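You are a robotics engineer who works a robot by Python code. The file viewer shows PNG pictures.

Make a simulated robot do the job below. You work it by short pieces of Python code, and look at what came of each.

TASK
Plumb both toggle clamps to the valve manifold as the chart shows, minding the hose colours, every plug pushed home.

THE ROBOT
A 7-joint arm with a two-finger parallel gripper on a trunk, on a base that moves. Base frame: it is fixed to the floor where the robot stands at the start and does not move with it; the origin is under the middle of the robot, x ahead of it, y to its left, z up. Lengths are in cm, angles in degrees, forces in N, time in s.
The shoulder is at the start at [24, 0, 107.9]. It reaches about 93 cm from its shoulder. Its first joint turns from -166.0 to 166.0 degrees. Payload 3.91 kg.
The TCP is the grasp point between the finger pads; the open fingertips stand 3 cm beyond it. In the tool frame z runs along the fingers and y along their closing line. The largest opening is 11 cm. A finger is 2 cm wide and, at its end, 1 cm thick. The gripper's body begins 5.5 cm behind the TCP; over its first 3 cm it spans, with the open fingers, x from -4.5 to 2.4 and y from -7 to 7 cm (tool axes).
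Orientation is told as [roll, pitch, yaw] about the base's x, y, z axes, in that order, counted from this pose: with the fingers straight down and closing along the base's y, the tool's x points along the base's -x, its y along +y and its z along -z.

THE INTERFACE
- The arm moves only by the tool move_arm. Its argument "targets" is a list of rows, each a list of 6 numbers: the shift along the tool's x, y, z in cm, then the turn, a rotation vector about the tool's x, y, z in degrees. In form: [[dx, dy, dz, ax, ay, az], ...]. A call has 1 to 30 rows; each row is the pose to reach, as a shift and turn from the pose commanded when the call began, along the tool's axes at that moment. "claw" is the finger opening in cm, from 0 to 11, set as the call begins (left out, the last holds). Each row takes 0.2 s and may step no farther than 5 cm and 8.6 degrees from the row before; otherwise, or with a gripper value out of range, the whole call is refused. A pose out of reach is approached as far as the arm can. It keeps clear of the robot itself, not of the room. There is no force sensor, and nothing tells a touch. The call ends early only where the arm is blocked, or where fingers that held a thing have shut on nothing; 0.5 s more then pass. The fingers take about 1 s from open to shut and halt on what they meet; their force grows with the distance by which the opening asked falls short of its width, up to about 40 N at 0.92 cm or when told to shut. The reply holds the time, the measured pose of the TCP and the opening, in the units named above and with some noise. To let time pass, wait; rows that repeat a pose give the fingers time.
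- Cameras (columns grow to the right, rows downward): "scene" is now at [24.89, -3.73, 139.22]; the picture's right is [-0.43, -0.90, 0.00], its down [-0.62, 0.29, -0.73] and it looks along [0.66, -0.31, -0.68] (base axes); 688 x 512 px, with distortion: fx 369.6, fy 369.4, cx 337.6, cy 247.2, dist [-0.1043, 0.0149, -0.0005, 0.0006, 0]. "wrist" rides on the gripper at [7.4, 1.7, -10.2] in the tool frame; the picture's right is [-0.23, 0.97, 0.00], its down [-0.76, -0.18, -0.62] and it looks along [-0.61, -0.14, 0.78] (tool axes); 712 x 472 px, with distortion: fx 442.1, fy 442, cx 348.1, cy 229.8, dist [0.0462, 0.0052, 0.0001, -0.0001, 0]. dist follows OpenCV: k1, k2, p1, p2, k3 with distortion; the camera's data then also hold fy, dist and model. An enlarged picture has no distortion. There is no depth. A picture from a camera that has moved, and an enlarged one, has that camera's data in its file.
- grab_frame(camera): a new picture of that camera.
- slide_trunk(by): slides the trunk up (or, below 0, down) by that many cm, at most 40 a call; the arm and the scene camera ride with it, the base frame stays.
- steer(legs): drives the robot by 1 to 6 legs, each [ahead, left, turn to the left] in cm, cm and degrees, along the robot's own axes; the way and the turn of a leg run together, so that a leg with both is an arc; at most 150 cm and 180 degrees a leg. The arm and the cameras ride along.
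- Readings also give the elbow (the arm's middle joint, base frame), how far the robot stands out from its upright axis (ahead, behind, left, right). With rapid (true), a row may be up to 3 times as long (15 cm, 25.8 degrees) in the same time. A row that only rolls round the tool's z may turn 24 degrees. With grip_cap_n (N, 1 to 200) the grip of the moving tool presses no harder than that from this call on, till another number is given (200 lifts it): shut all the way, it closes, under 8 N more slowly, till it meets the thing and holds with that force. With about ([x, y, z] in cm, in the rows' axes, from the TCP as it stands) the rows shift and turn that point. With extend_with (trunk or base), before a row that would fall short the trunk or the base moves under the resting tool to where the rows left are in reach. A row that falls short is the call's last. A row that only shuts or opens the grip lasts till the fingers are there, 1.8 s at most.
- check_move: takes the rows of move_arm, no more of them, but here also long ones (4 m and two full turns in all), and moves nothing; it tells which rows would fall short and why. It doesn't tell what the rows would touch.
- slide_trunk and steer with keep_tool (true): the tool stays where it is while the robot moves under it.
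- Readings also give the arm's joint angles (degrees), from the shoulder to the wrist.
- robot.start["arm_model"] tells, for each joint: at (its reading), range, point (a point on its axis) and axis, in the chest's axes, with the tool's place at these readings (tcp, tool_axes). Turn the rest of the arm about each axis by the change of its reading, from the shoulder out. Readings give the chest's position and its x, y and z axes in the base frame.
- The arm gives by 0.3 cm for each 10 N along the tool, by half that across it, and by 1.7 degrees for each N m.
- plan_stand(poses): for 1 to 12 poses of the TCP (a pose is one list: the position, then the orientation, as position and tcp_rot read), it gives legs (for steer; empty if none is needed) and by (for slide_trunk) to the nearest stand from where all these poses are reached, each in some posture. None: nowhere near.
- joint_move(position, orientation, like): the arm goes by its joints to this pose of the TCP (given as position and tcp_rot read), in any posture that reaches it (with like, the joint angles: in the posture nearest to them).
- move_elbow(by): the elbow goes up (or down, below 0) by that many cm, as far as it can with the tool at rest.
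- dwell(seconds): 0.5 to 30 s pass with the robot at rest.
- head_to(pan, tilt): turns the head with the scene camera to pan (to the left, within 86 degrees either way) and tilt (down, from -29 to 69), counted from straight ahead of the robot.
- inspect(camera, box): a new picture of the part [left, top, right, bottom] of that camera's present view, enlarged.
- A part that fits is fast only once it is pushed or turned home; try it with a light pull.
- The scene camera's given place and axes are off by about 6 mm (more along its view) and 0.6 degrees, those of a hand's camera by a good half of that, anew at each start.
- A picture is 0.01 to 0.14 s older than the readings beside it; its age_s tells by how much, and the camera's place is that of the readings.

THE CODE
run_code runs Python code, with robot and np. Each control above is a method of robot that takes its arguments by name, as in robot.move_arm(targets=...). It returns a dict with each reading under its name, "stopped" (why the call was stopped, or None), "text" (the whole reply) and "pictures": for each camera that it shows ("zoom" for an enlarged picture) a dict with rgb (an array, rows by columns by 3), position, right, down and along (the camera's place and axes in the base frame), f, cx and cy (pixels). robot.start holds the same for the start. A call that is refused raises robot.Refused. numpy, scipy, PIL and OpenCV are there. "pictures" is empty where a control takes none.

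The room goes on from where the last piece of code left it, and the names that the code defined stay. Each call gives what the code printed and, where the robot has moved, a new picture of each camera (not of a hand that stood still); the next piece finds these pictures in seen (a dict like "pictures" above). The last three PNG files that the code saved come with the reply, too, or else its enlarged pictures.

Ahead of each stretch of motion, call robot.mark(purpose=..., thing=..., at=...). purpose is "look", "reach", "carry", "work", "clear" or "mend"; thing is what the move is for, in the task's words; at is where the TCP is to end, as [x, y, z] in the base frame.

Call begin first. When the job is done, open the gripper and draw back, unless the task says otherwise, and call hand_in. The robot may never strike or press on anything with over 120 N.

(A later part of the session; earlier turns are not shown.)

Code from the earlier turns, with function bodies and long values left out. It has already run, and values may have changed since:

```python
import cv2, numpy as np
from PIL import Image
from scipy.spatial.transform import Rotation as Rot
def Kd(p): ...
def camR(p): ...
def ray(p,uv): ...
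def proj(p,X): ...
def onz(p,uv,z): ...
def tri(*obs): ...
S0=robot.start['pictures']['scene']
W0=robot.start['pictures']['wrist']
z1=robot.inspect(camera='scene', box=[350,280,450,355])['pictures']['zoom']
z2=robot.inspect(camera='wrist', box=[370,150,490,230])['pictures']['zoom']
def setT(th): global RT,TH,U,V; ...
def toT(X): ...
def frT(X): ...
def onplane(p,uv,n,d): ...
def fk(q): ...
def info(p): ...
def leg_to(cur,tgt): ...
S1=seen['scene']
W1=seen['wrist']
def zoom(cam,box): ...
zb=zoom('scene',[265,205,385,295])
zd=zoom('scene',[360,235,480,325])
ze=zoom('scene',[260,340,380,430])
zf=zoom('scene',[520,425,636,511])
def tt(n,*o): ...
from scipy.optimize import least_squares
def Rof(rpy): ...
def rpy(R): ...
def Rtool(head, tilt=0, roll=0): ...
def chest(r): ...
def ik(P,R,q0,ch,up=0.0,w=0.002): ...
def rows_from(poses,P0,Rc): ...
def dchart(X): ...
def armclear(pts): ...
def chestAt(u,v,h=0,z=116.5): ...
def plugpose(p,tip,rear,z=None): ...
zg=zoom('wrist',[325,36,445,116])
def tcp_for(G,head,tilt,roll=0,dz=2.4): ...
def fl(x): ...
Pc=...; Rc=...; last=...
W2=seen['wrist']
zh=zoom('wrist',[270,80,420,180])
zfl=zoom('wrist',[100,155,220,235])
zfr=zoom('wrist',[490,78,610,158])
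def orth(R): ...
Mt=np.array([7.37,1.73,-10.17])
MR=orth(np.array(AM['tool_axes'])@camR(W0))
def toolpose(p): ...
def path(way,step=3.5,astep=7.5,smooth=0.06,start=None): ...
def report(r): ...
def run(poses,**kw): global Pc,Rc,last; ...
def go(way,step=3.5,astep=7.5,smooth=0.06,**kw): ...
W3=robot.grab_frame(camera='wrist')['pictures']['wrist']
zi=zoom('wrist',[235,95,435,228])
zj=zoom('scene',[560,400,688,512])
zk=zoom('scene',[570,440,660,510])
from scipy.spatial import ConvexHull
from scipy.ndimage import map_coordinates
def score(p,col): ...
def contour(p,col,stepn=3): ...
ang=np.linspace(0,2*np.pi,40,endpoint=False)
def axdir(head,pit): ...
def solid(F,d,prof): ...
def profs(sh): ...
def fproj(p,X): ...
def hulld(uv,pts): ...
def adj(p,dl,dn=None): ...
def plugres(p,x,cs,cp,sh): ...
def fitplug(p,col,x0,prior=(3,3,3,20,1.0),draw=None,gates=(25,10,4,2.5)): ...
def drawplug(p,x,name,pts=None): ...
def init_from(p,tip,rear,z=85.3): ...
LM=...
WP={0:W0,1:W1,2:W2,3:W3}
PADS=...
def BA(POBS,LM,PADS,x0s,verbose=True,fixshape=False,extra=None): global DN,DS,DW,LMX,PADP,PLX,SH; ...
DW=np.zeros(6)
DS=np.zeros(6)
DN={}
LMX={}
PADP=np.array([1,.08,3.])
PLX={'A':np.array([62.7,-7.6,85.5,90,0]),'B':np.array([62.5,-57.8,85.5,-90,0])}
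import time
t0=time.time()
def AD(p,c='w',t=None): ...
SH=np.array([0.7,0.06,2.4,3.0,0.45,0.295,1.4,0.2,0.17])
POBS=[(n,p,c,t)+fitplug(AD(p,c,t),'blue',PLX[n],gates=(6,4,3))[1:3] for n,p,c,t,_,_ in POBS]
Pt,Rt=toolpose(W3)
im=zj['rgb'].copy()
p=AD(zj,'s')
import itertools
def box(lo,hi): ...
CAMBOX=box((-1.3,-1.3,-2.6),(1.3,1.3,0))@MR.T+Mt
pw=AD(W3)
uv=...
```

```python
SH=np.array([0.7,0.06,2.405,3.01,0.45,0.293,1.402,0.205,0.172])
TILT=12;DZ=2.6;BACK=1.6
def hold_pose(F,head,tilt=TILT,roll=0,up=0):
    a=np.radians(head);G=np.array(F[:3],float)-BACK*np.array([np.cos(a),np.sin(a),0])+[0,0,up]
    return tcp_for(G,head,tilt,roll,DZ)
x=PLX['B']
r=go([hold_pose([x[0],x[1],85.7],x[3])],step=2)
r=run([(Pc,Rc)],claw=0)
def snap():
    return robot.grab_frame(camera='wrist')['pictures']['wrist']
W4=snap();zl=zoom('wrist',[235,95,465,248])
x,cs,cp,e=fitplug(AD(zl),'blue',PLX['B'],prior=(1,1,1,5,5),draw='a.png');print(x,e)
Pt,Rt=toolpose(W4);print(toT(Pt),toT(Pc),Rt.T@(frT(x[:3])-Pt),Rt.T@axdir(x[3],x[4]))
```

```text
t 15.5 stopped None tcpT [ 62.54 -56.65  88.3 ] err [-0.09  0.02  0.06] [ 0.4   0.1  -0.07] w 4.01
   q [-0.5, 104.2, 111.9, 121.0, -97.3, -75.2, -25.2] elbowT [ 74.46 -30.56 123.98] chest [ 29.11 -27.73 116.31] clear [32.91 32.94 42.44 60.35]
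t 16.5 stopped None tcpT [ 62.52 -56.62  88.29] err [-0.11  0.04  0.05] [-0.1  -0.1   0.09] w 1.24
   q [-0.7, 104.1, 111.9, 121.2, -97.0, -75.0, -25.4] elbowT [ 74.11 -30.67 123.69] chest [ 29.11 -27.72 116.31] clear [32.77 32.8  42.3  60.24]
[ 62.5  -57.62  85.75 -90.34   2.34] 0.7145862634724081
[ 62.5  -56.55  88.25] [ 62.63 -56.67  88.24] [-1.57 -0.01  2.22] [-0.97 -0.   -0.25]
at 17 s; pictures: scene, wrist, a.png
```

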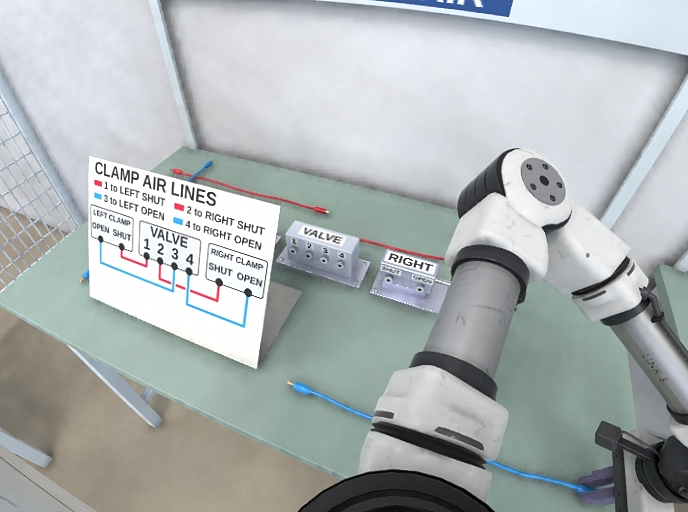

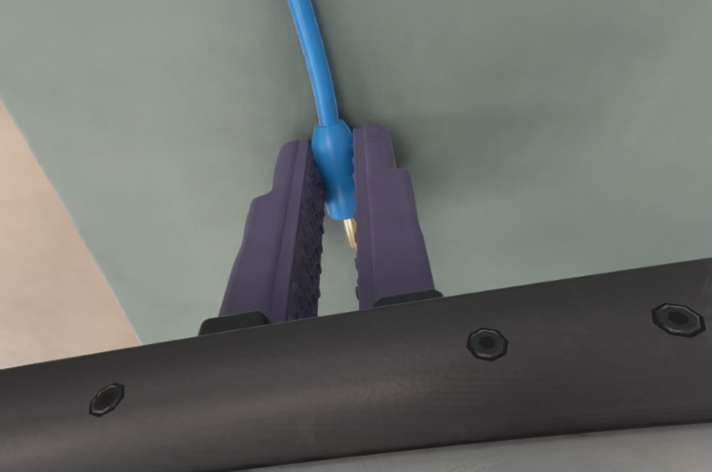

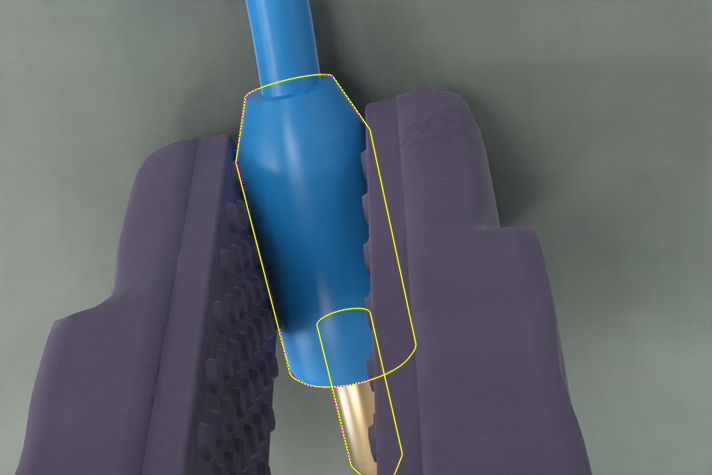

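```python
robot.mark(purpose='carry',thing='blue hose plug to RIGHT OPEN',at=fl(hold_pose([85.6,-23.2,90.4],0)[0]))
r=go([hold_pose([62.8,-57.2,92],-88),hold_pose([70,-50,100],-60),hold_pose([80,-36,98],-22),hold_pose([84,-28,92.5],0)],step=3,astep=6)
W5=snap()
```

```text
t 20.5 stopped None tcpT [ 83.02 -28.03  95.21] err [ 0.08 -0.03  0.17] [-0.2   0.   -0.06] w 1.24
   q [-51.7, 104.0, 102.4, 107.6, -109.8, -81.5, -50.8] elbowT [ 63.68  -2.13 124.41] chest [ 29.11 -27.69 116.51] clear [18.43 13.84 13.84 29.54]
at 21 s; pictures: scene, wrist
```

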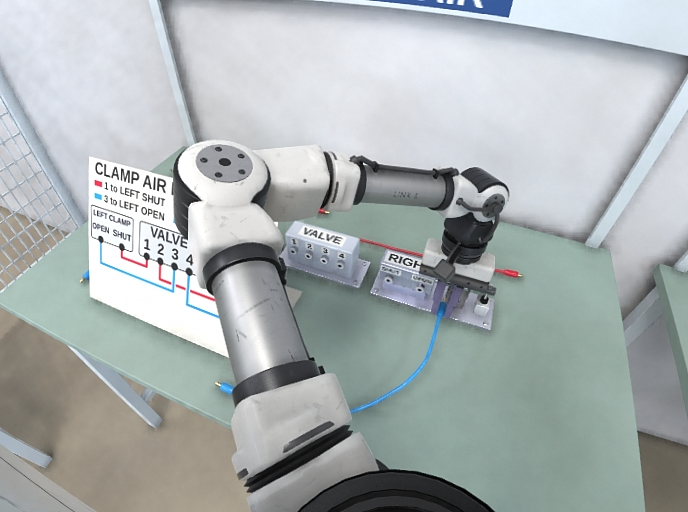

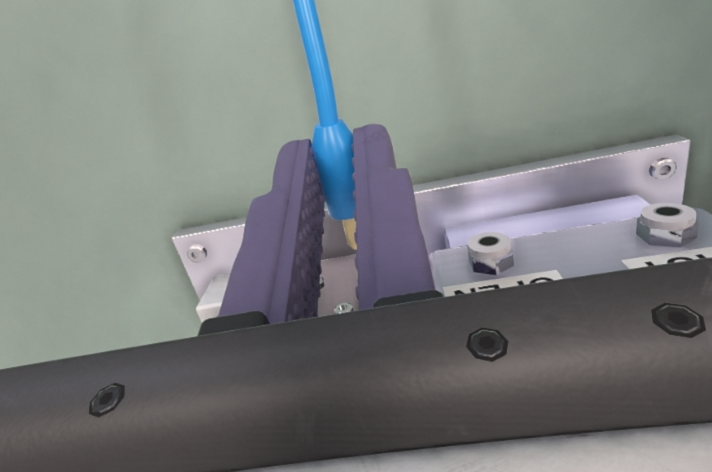

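```python
S5=seen['scene']
def inhand(col,xt=None,draw='a.png',box=(230,105,470,264)):
    p=zoom('wrist',box);Pt,Rt=toolpose(p)
    Ft,dt=(np.array([-1.57,0,2.25]),np.array([-0.975,0,-0.22])) if xt is None else xt
    d=toT(Rt@dt);x0=np.r_[toT(Pt+Rt@Ft),np.degrees(np.arctan2(d[1],d[0])),np.degrees(np.arcsin(d[2]/np.linalg.norm(d)))]
    x,cs,cp,e=fitplug(AD(p),col,x0,prior=(1,1,1,3,10),draw=draw)
    Ft=Rt.T@(frT(x[:3])-Pt);dt=Rt.T@axdir(x[3],x[4])
    print('plug',x,'e %.2f'%e,len(cs),len(cp),'in tool',Ft,'pitch %.1f yaw %.1f'%(np.degrees(np.arcsin(-dt[2])),np.degrees(np.arcsin(dt[1]))))
    return Ft,dt
H=inhand('blue')
zm=zoom('wrist',[440,160,712,340])
zn=zoom('scene',[180,340,300,430])
Image.fromarray(zm['rgb']).save('b.png');Image.fromarray(zn['rgb']).save('c.png')
```

```text
plug [ 84.09 -27.93  92.77   1.83   6.99] e 0.87 136 6 in tool [-1.56  0.08  2.15] pitch 18.9 yaw 1.9
at 21 s; pictures: a.png, b.png, c.png
```

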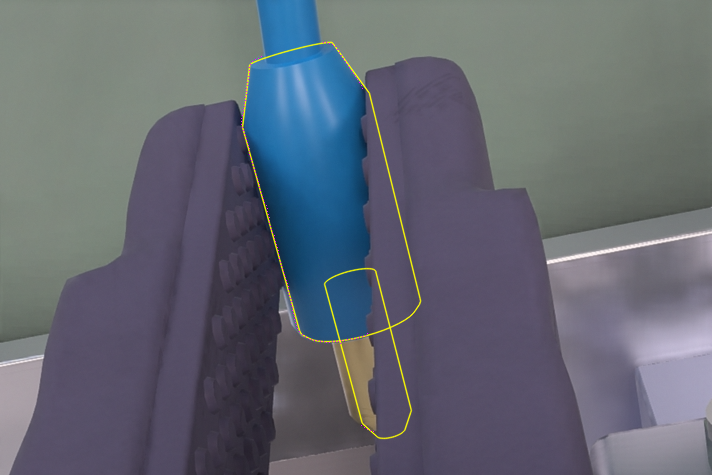

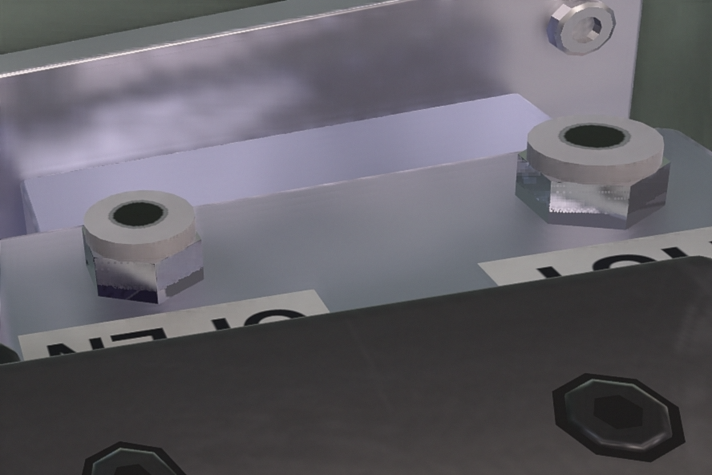

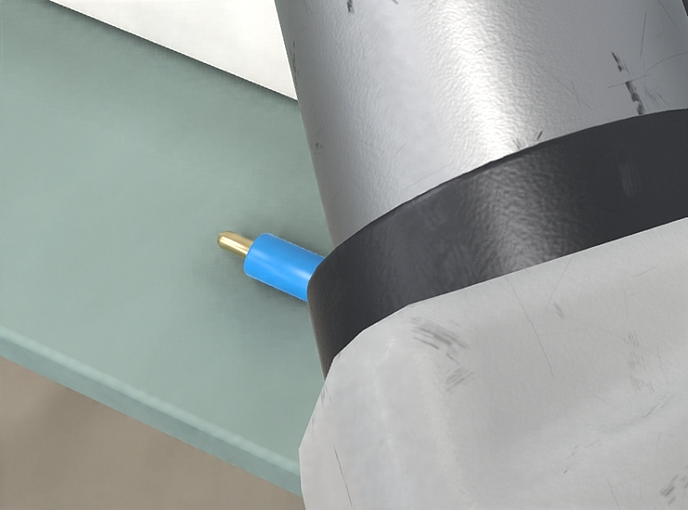

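```python
def edges(p,pts,nrm,rng,sig=0.9):
    im=cv2.GaussianBlur(p['rgb'].astype(np.float32),(0,0),sig);ts=np.arange(-rng-1,rng+1.01,0.25)
    tg=np.c_[-nrm[:,1],nrm[:,0]];prof=0
    for o in (-1.5,0,1.5):
        xy=(pts+o*tg)[:,None,:]+ts[None,:,None]*nrm[:,None,:]
        prof=prof+np.stack([map_coordinates(im[...,c],[xy[...,1],xy[...,0]],order=1,mode='nearest') for c in range(3)],-1)/3
    g=np.linalg.norm(prof[:,8:]-prof[:,:-8],axis=2);t=ts[4:-4]
    k=(g*np.exp(-0.5*(t/(1.2*rng))**2)).argmax(1);ok=(k>0)&(k<len(t)-1)&(g[np.arange(len(k)),k]>6)
    return (pts+t[k][:,None]*nrm),ok
def outline(uv,sp=3):
    hh=uv[ConvexHull(uv).vertices];hh=np.vstack([hh,hh[:1]]);d=np.diff(hh,axis=0);l=np.linalg.norm(d,axis=1);s=np.r_[0,np.cumsum(l)]
    sk=np.arange(0,s[-1],sp);i=np.searchsorted(s,sk,side='right')-1
    pts=hh[i]+d[i]*((sk-s[i])/l[i])[:,None];n=np.c_[d[i,1],-d[i,0]]/l[i][:,None]
    return pts,n
def inimg(p,pts,m=4):
    Hh,W=p['rgb'].shape[:2];return (pts[:,0]>m)&(pts[:,1]>m)&(pts[:,0]<W-m)&(pts[:,1]<Hh-m)
def plug_edges(p,x,rng,occ=(),sp=3):
    F=frT(x[:3]);d=axdir(x[3],x[4]);ps,pp=profs(SH);hs=fproj(p,solid(F,d,ps));hp=fproj(p,solid(F,d,pp));hh=fproj(p,solid(F,d,[(-2.8,.33),(-4.5,.33)]))
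    out=[]
    for uv,ex in ((hs,[hh,hp]),(hp,[hs])):
        pts,n=outline(uv,sp);k=inimg(p,pts)
        for e in list(ex)+list(occ): k&=hulld(e,pts)>2
        if k.sum()==0: out.append(np.zeros((0,2)));continue
        q,ok=edges(p,pts[k],n[k],rng);out.append(q[ok])
    return out
def x_from_tool(Pt,Rt,y):
    a,b=np.radians([y[3],y[4]]);dt=np.array([-np.cos(a)*np.cos(b),np.sin(a)*np.cos(b),-np.sin(b)]);d=toT(Rt@dt)
    return np.r_[toT(Pt+Rt@y[:3]),np.degrees(np.arctan2(d[1],d[0])),np.degrees(np.arcsin(d[2]))]
Y0=np.array([-1.57,0,2.25,0,14.])
def inhand(y0=None,draw='a.png',bx=(230,105,470,264),p=None,rngs=(12,6,3,2.5)):
    global ZH
    p0=zoom('wrist',bx) if p is None else p;ZH=p0;Pt,Rt=toolpose(p0);p=AD(p0);y=(Y0 if y0 is None else y0).copy();w=last['gripper_width']/2
    occ=[fproj(p,box((-1,w-0.03,-4),(1,w+1,3))@Rt.T+Pt)]
    for g in rngs:
        cs,cp=plug_edges(p,x_from_tool(Pt,Rt,y),g,occ)
        s=least_squares(lambda y:np.r_[plugres(p,x_from_tool(Pt,Rt,y),cs,cp,SH),3*(y-Y0)/[1,.03,1,1,20]],y,loss='cauchy',f_scale=max(0.7,g/3));y=s.x
    x=x_from_tool(Pt,Rt,y)
    if draw: drawplug(p,x,draw,np.vstack([cs,cp]))
    print('plug',x,'in tool',y,'mad %.2f'%np.median(np.abs(s.fun)),len(cs),len(cp),'sd',2*np.sqrt(np.diag(np.linalg.inv(s.jac.T@s.jac))))
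    return y
H=inhand(p=zl,draw=None)
H=inhand()
print('A',fitplug(AD(zn,'s'),'blue',np.r_[toT(onz(AD(zn,'s'),(254,252),85.7)),90,0],prior=(3,3,.05,20,.5))[0])
print('edge',toT(onz(AD(zn,'s'),(150,402),85)),'chart',toT(onz(AD(zn,'s'),(200,58),85)))
def circ(C,r,hd=0,s=0,n=48):
    a=np.linspace(0,2*np.pi,n,endpoint=False);d=axdir(hd,0);e1=np.cross(d,[0,0,1.])
    return frT(C)+d*s+r*(np.outer(np.cos(a),e1)+np.outer(np.sin(a),[0,0,1.]))
PR=np.array([0.31,0.7])
def port_edges(p,C,rng,occ=()):
    out=[]
    for rad in PR:
        pts,n=outline(fproj(p,circ(C,rad)),2);k=inimg(p,pts)
        for e in occ: k&=hulld(e,pts)>3
        if k.sum()==0: out.append(np.zeros((0,2)));continue
        q,ok=edges(p,pts[k],n[k],rng);out.append(q[ok])
    return out
def portres(p,C,E,pr=None):
    return np.concatenate([hulld(fproj(p,circ(C,rad)),e) for rad,e in zip(PR if pr is None else pr,E) if len(e)])
def fitport(p,C0,sig=(2,2,2),rngs=(8,4,2.5),occ=(),im=None):
    C0=np.array(C0,float);C=C0.copy()
    for g in rngs:
        E=port_edges(p,C,g,occ)
        s=least_squares(lambda C:np.r_[portres(p,C,E),3*(C-C0)/np.array(sig)],C,loss='cauchy',f_scale=max(.7,g/3));C=s.x
    if im is not None:
        for rad in PR: cv2.polylines(im,[np.round(fproj(p,circ(C,rad))*16).astype(np.int32)],True,(255,255,0),1,cv2.LINE_AA,4)
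        for a in np.vstack(E): im[int(round(a[1])),int(round(a[0]))]=(255,0,255)
    return C,E,np.median(np.abs(s.fun))
im=zm['rgb'].copy()
for n,a,b in (('RO',(138.5,214),(337,308)),('RS',(594,137),(160,255))):
    C=tt(n,(AD(zm),a),(AD(zd,'s'),b));C,E,e=fitport(AD(zm),C,im=im);print(C,e,[np.median(hulld(fproj(AD(zm),circ(C,rad)),q)) for rad,q in zip(PR,E)])
Image.fromarray(im).save('b.png')
```

```text
plug [ 62.56 -57.61  85.84 -89.16   4.61] in tool [-1.54  0.05  2.14  0.98 16.64] mad 0.24 113 28 sd [0.02 0.01 0.06 0.52 3.07]
plug [ 84.12 -28.04  92.59  -0.78   1.58] in tool [-1.61 -0.03  2.32 -0.66 13.48] mad 0.46 120 29 sd [0.03 0.01 0.05 0.42 2.41]
A [57.65  3.93 85.7  89.1  -0.01]
edge [52.59  4.56 85.  ] chart [63.1  10.16 85.  ]
RO [ 87.57 -23.17  90.27] [0.02 0.02]
[ 86.33 -23.56  92.41] 0.3674327695036794 [np.float64(0.004573346046356619), np.float64(-0.08860195616546918)]
RS [ 87.54 -16.72  90.32] [0.04 0.04]
[ 86.33 -17.96  92.46] 0.32918252256757796 [np.float64(-0.49915119538775343), np.float64(0.018752444725812722)]
at 21 s; pictures: a.png, b.png
```

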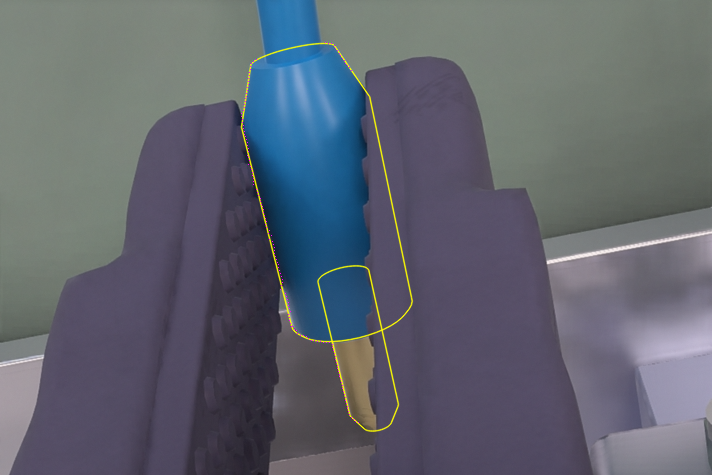

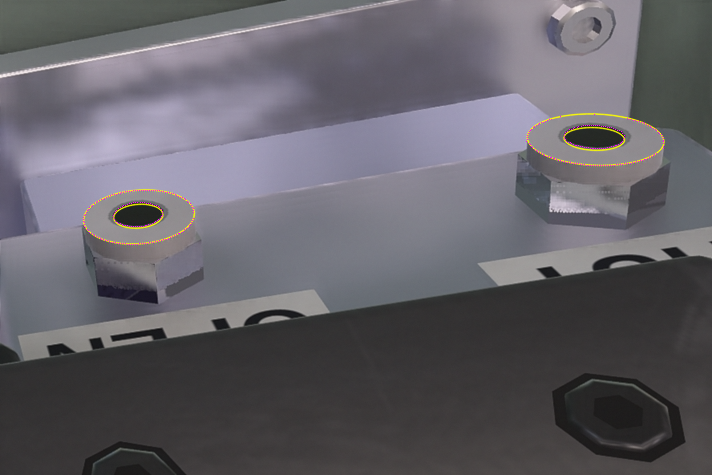

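```python
PR=np.array([0.36,0.8]);PORT={}
for n,C0 in (('RO',(87.57,-23.17,90.27)),('RS',(87.54,-16.72,90.32))):
    C,E,e=fitport(AD(zm),C0);print(n,C,e);PORT[n]=C
    print('  scene',fitport(AD(zd,'s'),C0)[::2])
for n,uv in (('p1',(163,263)),('p2',(250,290)),('p3',(338,317)),('p4',(427,345))):
    C0=toT(onz(AD(zb,'s'),uv,90.3));print(n,C0,fitport(AD(zb,'s'),C0)[::2]);PORT[n]=C0
for uv in [(172,237),(690,138)]: print('plate',toT(onz(AD(W5),uv,85.8)))
Y0=np.array([-1.61,0,2.31,0,12.5])
def plug_at(F,head,y,pit=0,roll=0):
    # tool pose that puts the held plug's sleeve front at F (table frame)
    R=Rtool(head-y[3],y[4]-pit,roll);return frT(F)-R@y[:3],R
H=Y0.copy();C=np.array([87.57,-23.17,90.3])
r=go([plug_at(C+[-2.8,-0.5,0.3],0,H),plug_at(C+[-1.9,0,0],0,H)],step=1.8)
def portcheck(C,y,draw='b.png',sig=(.3,.3,.1),p0=None):
    p0=ZH if p0 is None else p0;Pt,Rt=toolpose(p0);p=AD(p0);w=last['gripper_width']/2;x=x_from_tool(Pt,Rt,y);F=frT(x[:3]);d=axdir(x[3],x[4])
    occ=[fproj(p,box((-1,s*(w-0.03),-5),(1,s*(w+1.4),3))@Rt.T+Pt) for s in (1,-1)]+[fproj(p,solid(F,d,pr)) for pr in profs(SH)]
    im=p['rgb'].copy();Cn,E,e=fitport(p,C,sig,occ=occ,im=im)
    if draw: Image.fromarray(im).save(draw)
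    tip=toT(F+d*SH[6]);print('port',Cn,'mad %.2f'%e,[len(q) for q in E],'tip',tip,'port-tip',Cn-tip,'port-front',Cn-x[:3],'camTCP-cmd',toT(Pt-Pc))
    return Cn,tip
y=inhand(bx=(210,110,490,296));portcheck(C,H)
zs=zoom('scene',[370,250,480,332]);Image.fromarray(zs['rgb']).save('c.png')
```

```text
RO [ 87.5  -23.19  90.45] 0.37001069407077125
  scene (array([ 87.43, -23.16,  90.44]), np.float64(0.20465747162862158))
RS [ 87.5 -16.8  90.5] 0.3228978545146468
  scene (array([ 87.33, -16.77,  90.58]), np.float64(0.26639348156777487))
p1 [87.67  4.55 90.3 ] (array([87.7 ,  4.56, 90.21]), np.float64(0.2814724362705192))
p2 [87.63  0.89 90.3 ] (array([87.54,  0.86, 90.4 ]), np.float64(0.21322169877821295))
p3 [87.6  -2.72 90.3 ] (array([87.59, -2.71, 90.32]), np.float64(0.22175723454921936))
p4 [87.54 -6.3  90.3 ] (array([87.44, -6.37, 90.48]), np.float64(0.20823548299702566))
plate [ 86.67 -38.53  85.8 ]
plate [ 86.74 -13.44  85.8 ]
t 22.1 stopped None tcpT [ 84.69 -23.22  92.84] err [ 0.1  -0.05 -0.06] [ 0.1   0.2  -0.12] w 1.24
   q [-54.2, 102.1, 105.2, 103.0, -107.8, -81.9, -43.7] elbowT [ 62.46  -0.74 123.06] chest [ 29.11 -27.7  116.53] clear [18.3  11.14 11.14 26.02]
plug [ 85.58 -23.21  90.44  -0.1    2.  ] in tool [-1.61 -0.    2.29  0.16 14.61] mad 0.49 104 23 sd [0.03 0.01 0.06 0.57 3.74]
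port [ 87.51 -23.27  90.3 ] mad 0.20 [0, 41] tip [ 86.97 -23.21  90.42] port-tip [ 0.53 -0.05 -0.12] port-front [ 1.94 -0.06 -0.13] camTCP-cmd [-0.1  -0.04  0.13]
at 22 s; pictures: scene, wrist, a.png, b.png, c.png
```

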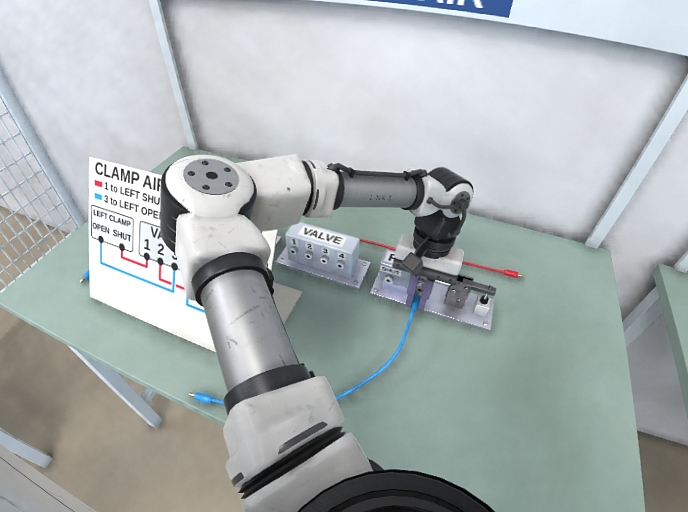

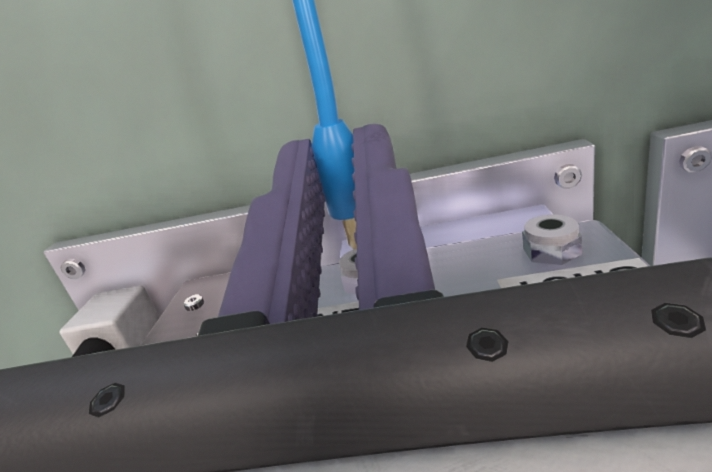

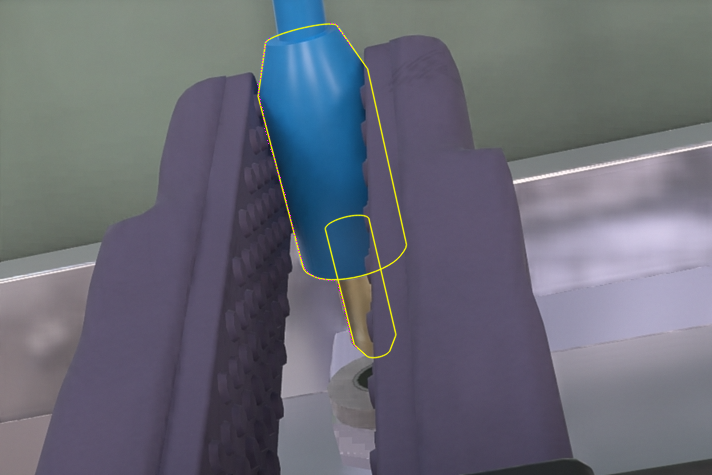

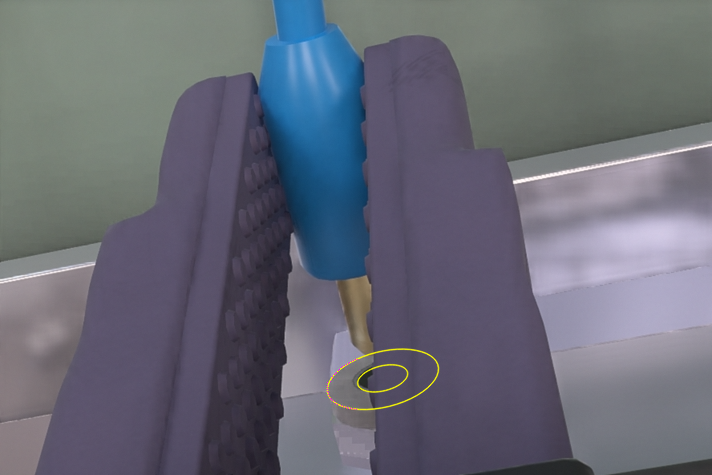

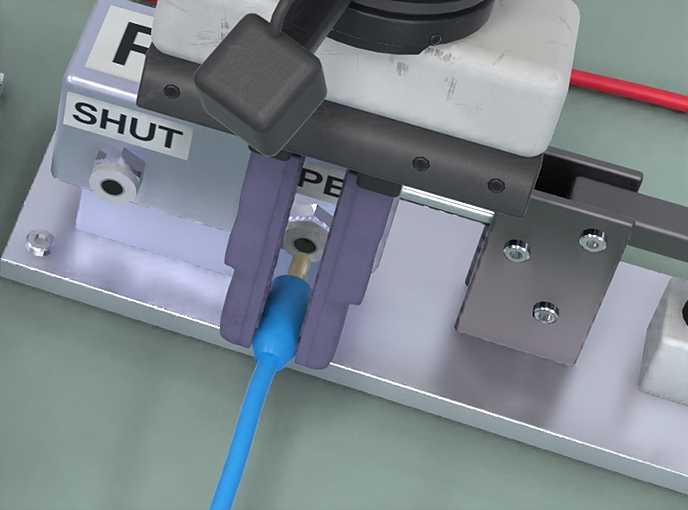

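```python
W6=snap();zo=zoom('wrist',[490,195,620,281]);im=zo['rgb'].copy()
C6,E,e=fitport(AD(zo),PORT['RS'],im=im);print(C6,e,[np.median(hulld(fproj(AD(zo),circ(C6,rad)),q)) for rad,q in zip(PR,E)]);Image.fromarray(im).save('b.png')
tt('RS',(AD(zo),fproj(AD(zo),frT(C6))[0]),(AD(zm),fproj(AD(zm),frT(PORT['RS']))[0]))
Pt,Rt=toolpose(W6);x=x_from_tool(Pt,Rt,H);print(x)
ps_=AD(zs,'s');print('scene port',fitport(ps_,[87.51,-23.2,90.35],sig=(1,1,.01),rngs=(4,2.5))[0],fitport(ps_,[87.51,-16.8,90.35],sig=(1,1,.01))[0])
xx=x.copy()
for g in (6,3,2):
    cs,cp=plug_edges(ps_,xx,g,sp=2);xx=least_squares(lambda a:np.r_[plugres(ps_,a,cs,cp,SH),3*(a-x)/[1,1,.005,1,5]],xx,loss='cauchy',f_scale=g/3).x
print('scene plug',xx)
Image.fromarray(drawplug(ps_,xx,None)[200:400,200:400]).resize((600,600),Image.BICUBIC).save('a.png')
```

```text
[ 87.4  -16.8   90.55] 0.38007603516180666 [np.float64(-0.6544454862299247), np.float64(0.022524248951469872)]
RS [ 87.52 -16.75  90.4 ] [0.03 0.03]
[ 85.57 -23.21  90.43  -0.25  -0.11]
scene port [ 87.5  -23.15  90.35] [ 87.53 -16.75  90.35]
scene plug [ 85.58 -23.16  90.43  -0.34  -0.73]
at 22 s; pictures: b.png, a.png
```

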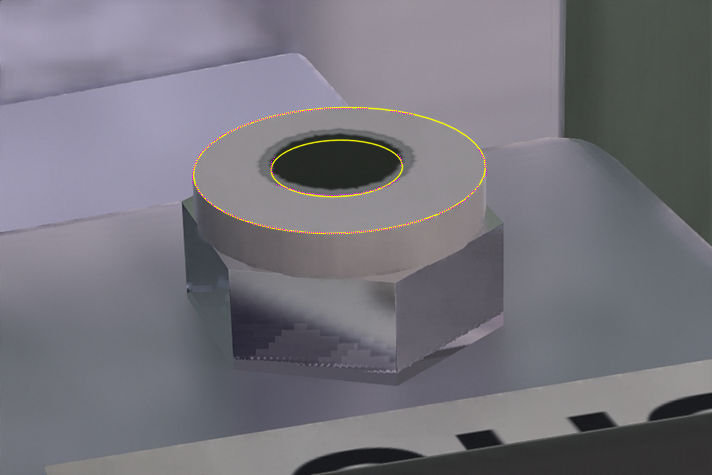

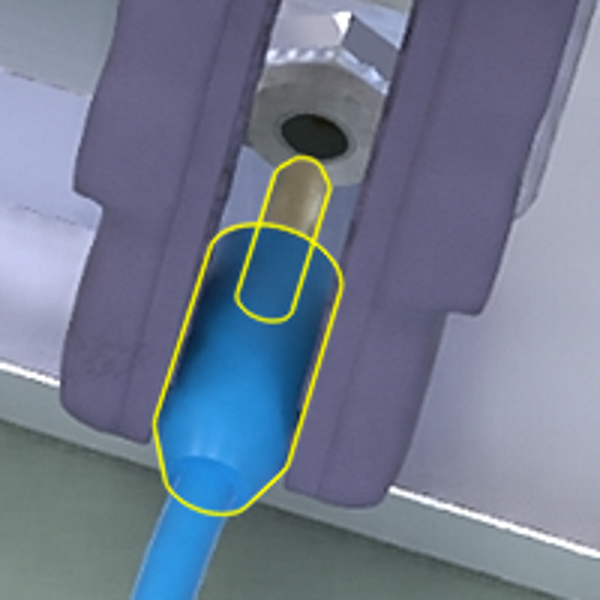

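```python
robot.mark(purpose='work',thing='blue hose plug into RIGHT OPEN',at=fl(Pc+U*2.0))
def shift(d,n=1,hold=0,**kw):
    D=frT(d);return run([(Pc+D*(i+1)/n,Rc) for i in range(n)]+[(Pc+D,Rc)]*hold,**kw)
def refpos(n,box_=None):
    # where a known port appears now, in the given-pose frame: shows true hand shift
    p=AD(snap());uv=fproj(p,frT(PORT[n]))[0];x0=np.clip(uv[0]-65,0,712-130);y0=np.clip(uv[1]-43,0,472-86)
    z=zoom('wrist',[x0,y0,x0+130,y0+86]);C,E,e=fitport(AD(z),PORT[n],sig=(1,1,.002),rngs=(25,10,4,2.5));return C,z
PORT['RS']=np.array([87.5,-16.77,90.4]);PORT['RO']=np.array([87.5,-23.2,90.4])
print(refpos('RS')[0])
shift([1.15,0,0],4)
y=inhand(bx=(210,110,490,296));print(refpos('RS')[0])
zs=zoom('scene',[370,250,480,332]);Image.fromarray(zs['rgb']).save('c.png')
```

```text
[ 87.49 -16.76  90.4 ]
t 23.1 stopped None tcpT [ 85.56 -23.12  93.03] err [-0.19  0.05  0.13] [ 0.2   0.3  -0.14] w 1.24
   q [-53.0, 101.6, 105.1, 100.7, -108.0, -82.7, -42.7] elbowT [ 63.42  -1.43 122.66] chest [ 29.04 -27.66 116.59] clear [17.78 10.98 10.98 26.44]
plug [ 86.46 -23.21  90.38   0.17   1.37] in tool [-1.6   0.01  2.27  0.38 14.33] mad 0.49 105 15 sd [0.03 0.02 0.07 0.81 5.25]
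[ 87.36 -16.85  90.47]
at 23 s; pictures: scene, wrist, a.png, c.png
```

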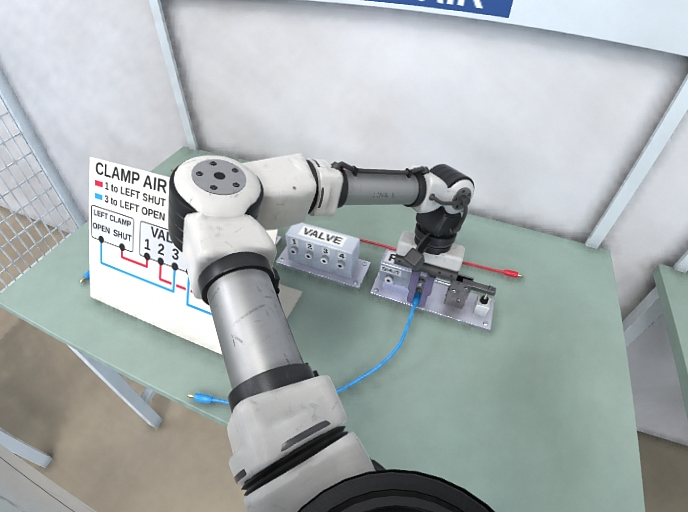

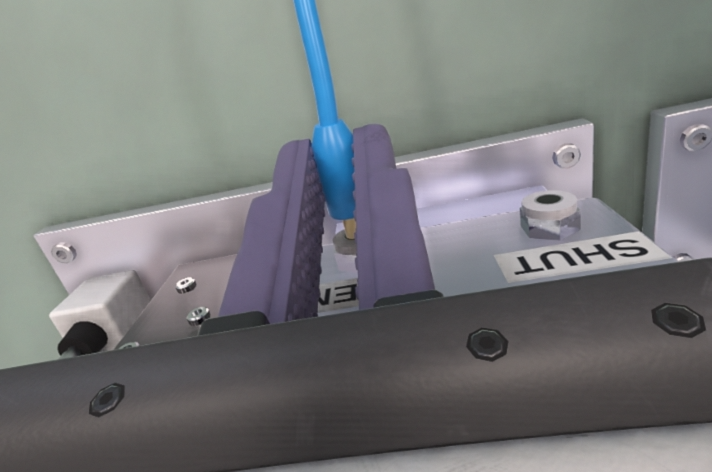

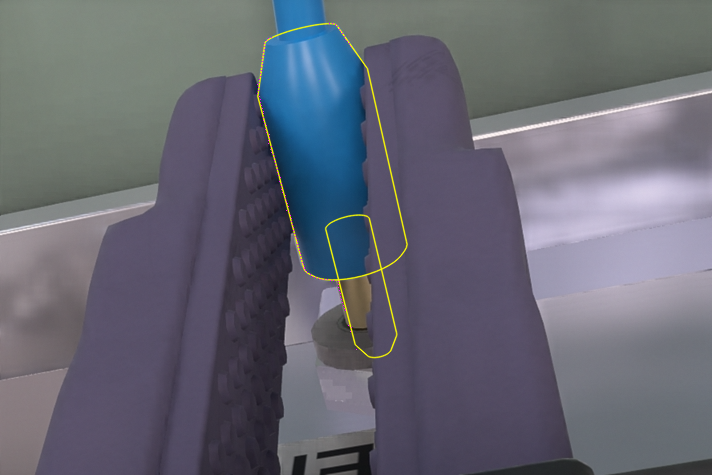

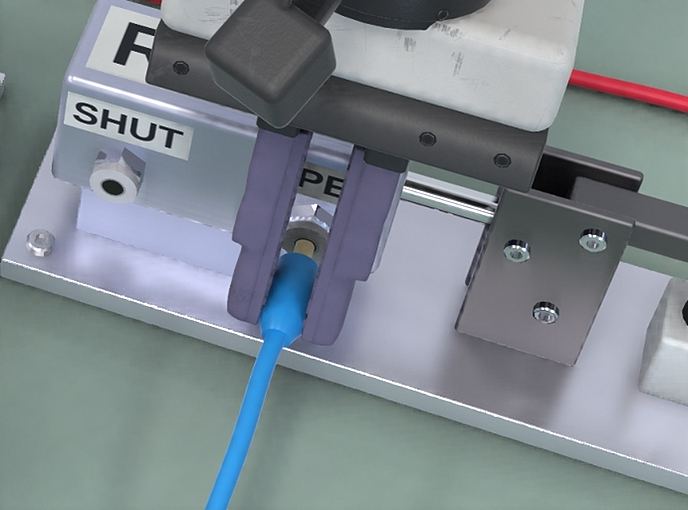

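```python
def gap(ref,tgt,y):
    C,z=refpos(ref);Pt,Rt=toolpose(z);x=x_from_tool(Pt,Rt,y)
    o=toT(AD(z)['position']);C=o+(C-o)*(x[2]-o[2])/(C[2]-o[2])
    xc=x_from_tool(Pc,Rc,y)
    print('gap %.2f'%(C[0]-x[0]),'cmd front u %.2f'%xc[0],'meas %.2f'%x[0],'ref',C)
gap('RS','RO',H)
shift([1.05,0,0],4,hold=1)
y=inhand(bx=(210,110,490,296));gap('RS','RO',H)
zs=zoom('scene',[370,250,480,332]);Image.fromarray(zs['rgb']).save('c.png');Image.fromarray(ZH['rgb']).save('a.png')
```

```text
gap 0.96 cmd front u 86.82 meas 86.46 ref [ 87.43 -16.8   90.34]
t 24.3 stopped None tcpT [ 86.37 -23.2   93.06] err [-0.42 -0.03  0.16] [ 0.2   0.9  -0.14] w 1.24
   q [-51.9, 101.1, 105.1, 98.4, -108.2, -83.7, -41.7] elbowT [ 63.81  -1.95 122.48] chest [ 29.03 -27.65 116.59] clear [17.23 10.77 10.77 26.84]
plug [ 87.35 -23.08  90.54   0.74   3.41] in tool [-1.57  0.03  2.19  1.07 16.67] mad 0.27 104 2 sd [0.03 0.02 0.09 0.78 4.47]
gap 0.16 cmd front u 87.87 meas 87.37 ref [ 87.52 -16.7   90.41]
at 24 s; pictures: scene, wrist, c.png, a.png
```

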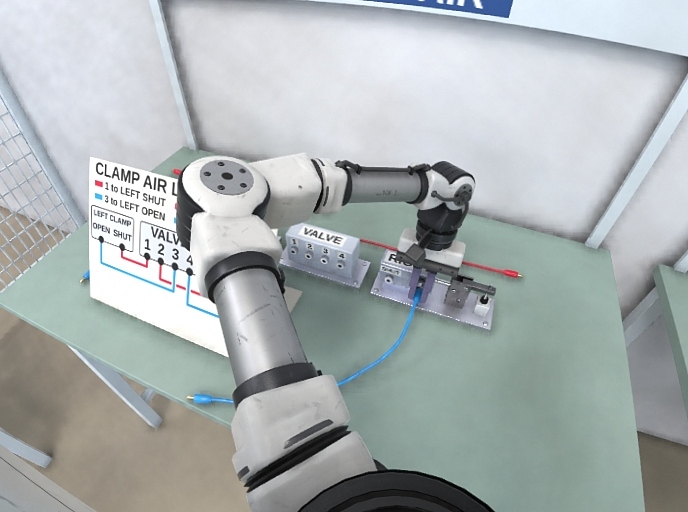

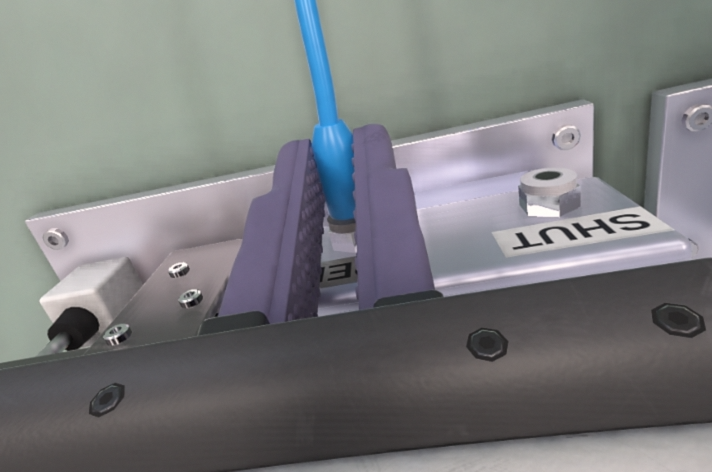

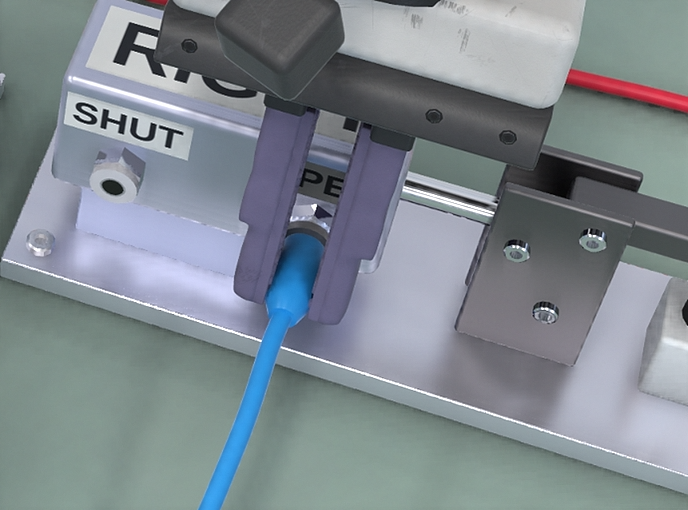

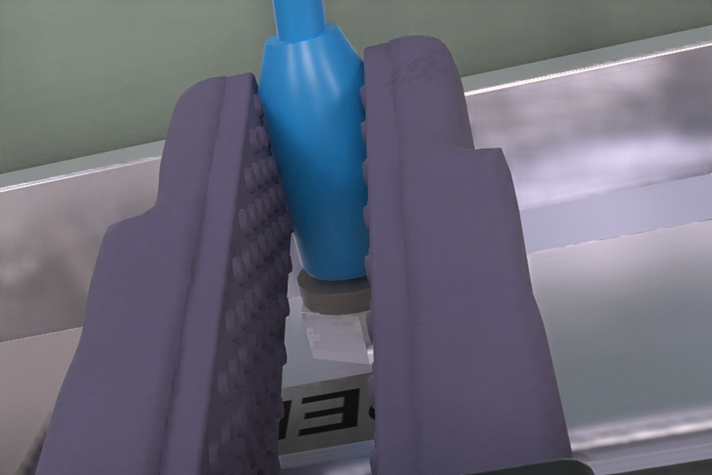

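```python
zprev=ZH;zsprev=zs
shift([0.32,0,0],1,hold=1)
y=inhand(bx=(210,110,490,296));gap('RS','RO',H)
zs=zoom('scene',[370,250,480,332])
def crop(p,b,k=3): return np.array(Image.fromarray(p['rgb'][b[1]:b[3],b[0]:b[2]]).resize(((b[2]-b[0])*k,(b[3]-b[1])*k),Image.BICUBIC))
Image.fromarray(np.hstack([crop(zprev,(270,220,390,380),4),crop(ZH,(270,220,390,380),4)])).save('a.png')
Image.fromarray(np.hstack([crop(zsprev,(240,180,360,340),4),crop(zs,(240,180,360,340),4)])).save('c.png')
```

```text
t 24.8 stopped None tcpT [ 86.54 -23.21  93.07] err [-0.58 -0.04  0.17] [ 0.2   1.   -0.24] w 1.24
   q [-51.3, 101.7, 105.9, 97.8, -109.1, -83.2, -41.2] elbowT [ 63.63  -2.11 122.61] chest [ 28.96 -27.67 116.51] clear [17.3 11.  11.  27. ]
plug [ 87.34 -23.07  90.48   0.49   2.66] in tool [-1.58  0.02  2.23  0.8  16.31] mad 0.39 106 1 sd [0.03 0.02 0.1  0.85 4.86]
gap 0.15 cmd front u 88.19 meas 87.35 ref [ 87.5  -16.92  90.4 ]
at 25 s; pictures: scene, wrist, a.png, c.png
```

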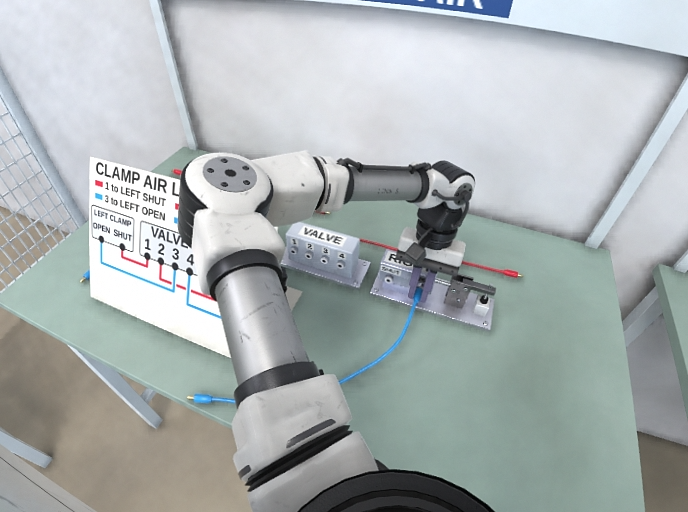

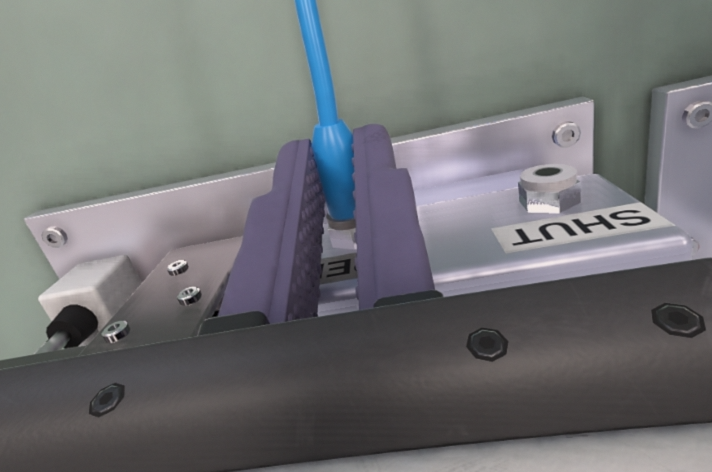

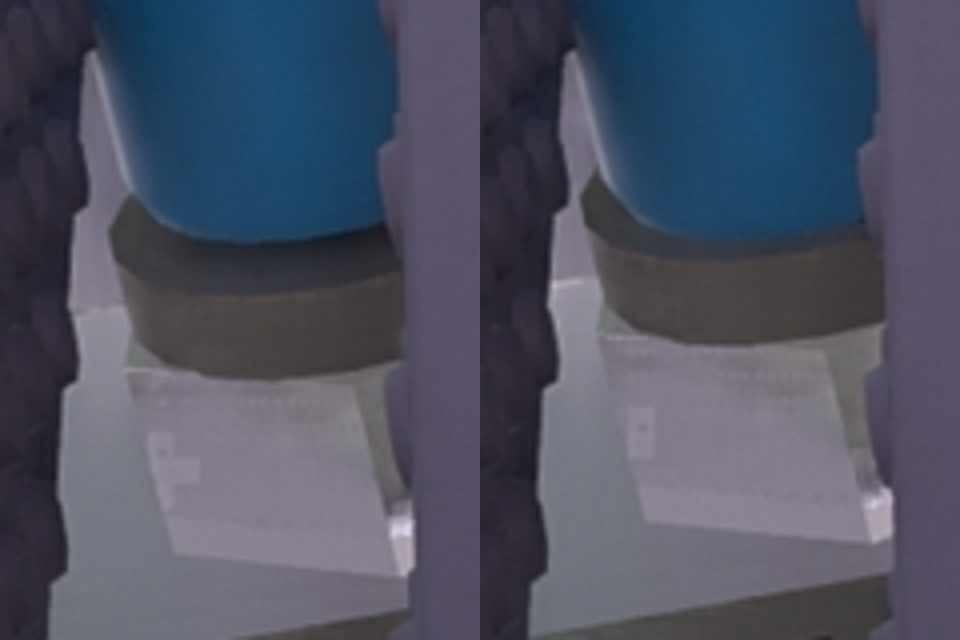

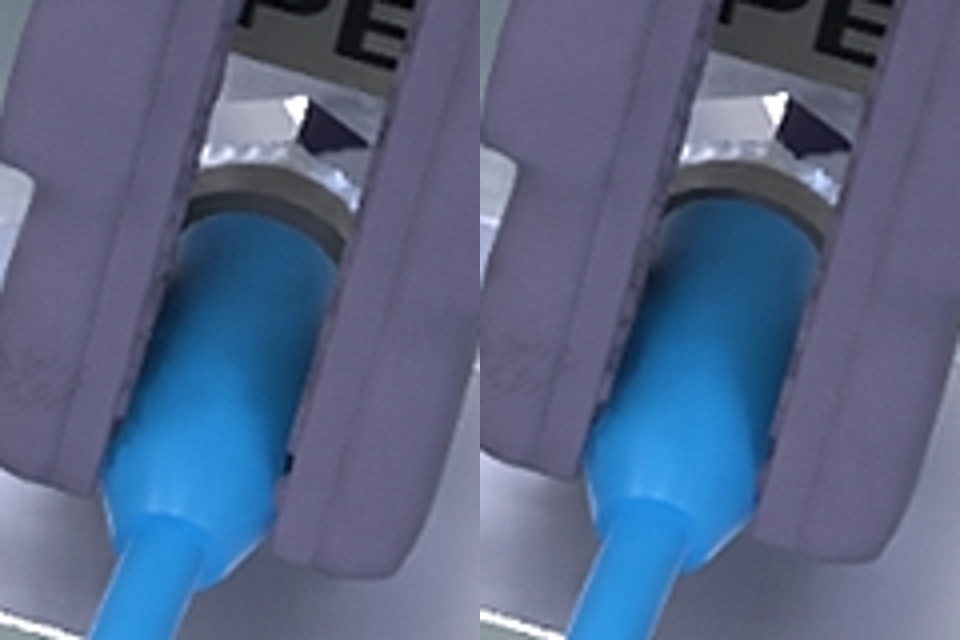

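```python
zprev=ZH;zsprev=zs
shift([-0.97,0,0],3,hold=1)
y=inhand(bx=(210,110,490,296));gap('RS','RO',H)
zs=zoom('scene',[370,250,480,332])
Image.fromarray(np.hstack([crop(zprev,(270,220,390,380),4),crop(ZH,(270,220,390,380),4)])).save('a.png')
Image.fromarray(np.hstack([crop(zsprev,(240,180,360,340),4),crop(zs,(240,180,360,340),4)])).save('c.png')
```

```text
t 25.7 stopped None tcpT [ 86.35 -23.19  92.95] err [ 0.2  -0.02  0.05] [ 0.2  -0.1  -0.04] w 1.24
   q [-52.2, 102.0, 105.5, 99.3, -108.2, -82.2, -42.1] elbowT [ 63.47  -1.72 123.  ] chest [ 29.14 -27.71 116.58] clear [17.57 11.1  11.1  26.8 ]
plug [ 87.42 -23.14  90.57   0.42   1.66] in tool [-1.55  0.03  2.2   0.52 14.06] mad 0.33 106 2 sd [0.03 0.02 0.07 0.77 4.86]
gap 0.03 cmd front u 87.22 meas 87.45 ref [ 87.48 -16.75  90.45]
at 26 s; pictures: scene, wrist, a.png, c.png
```

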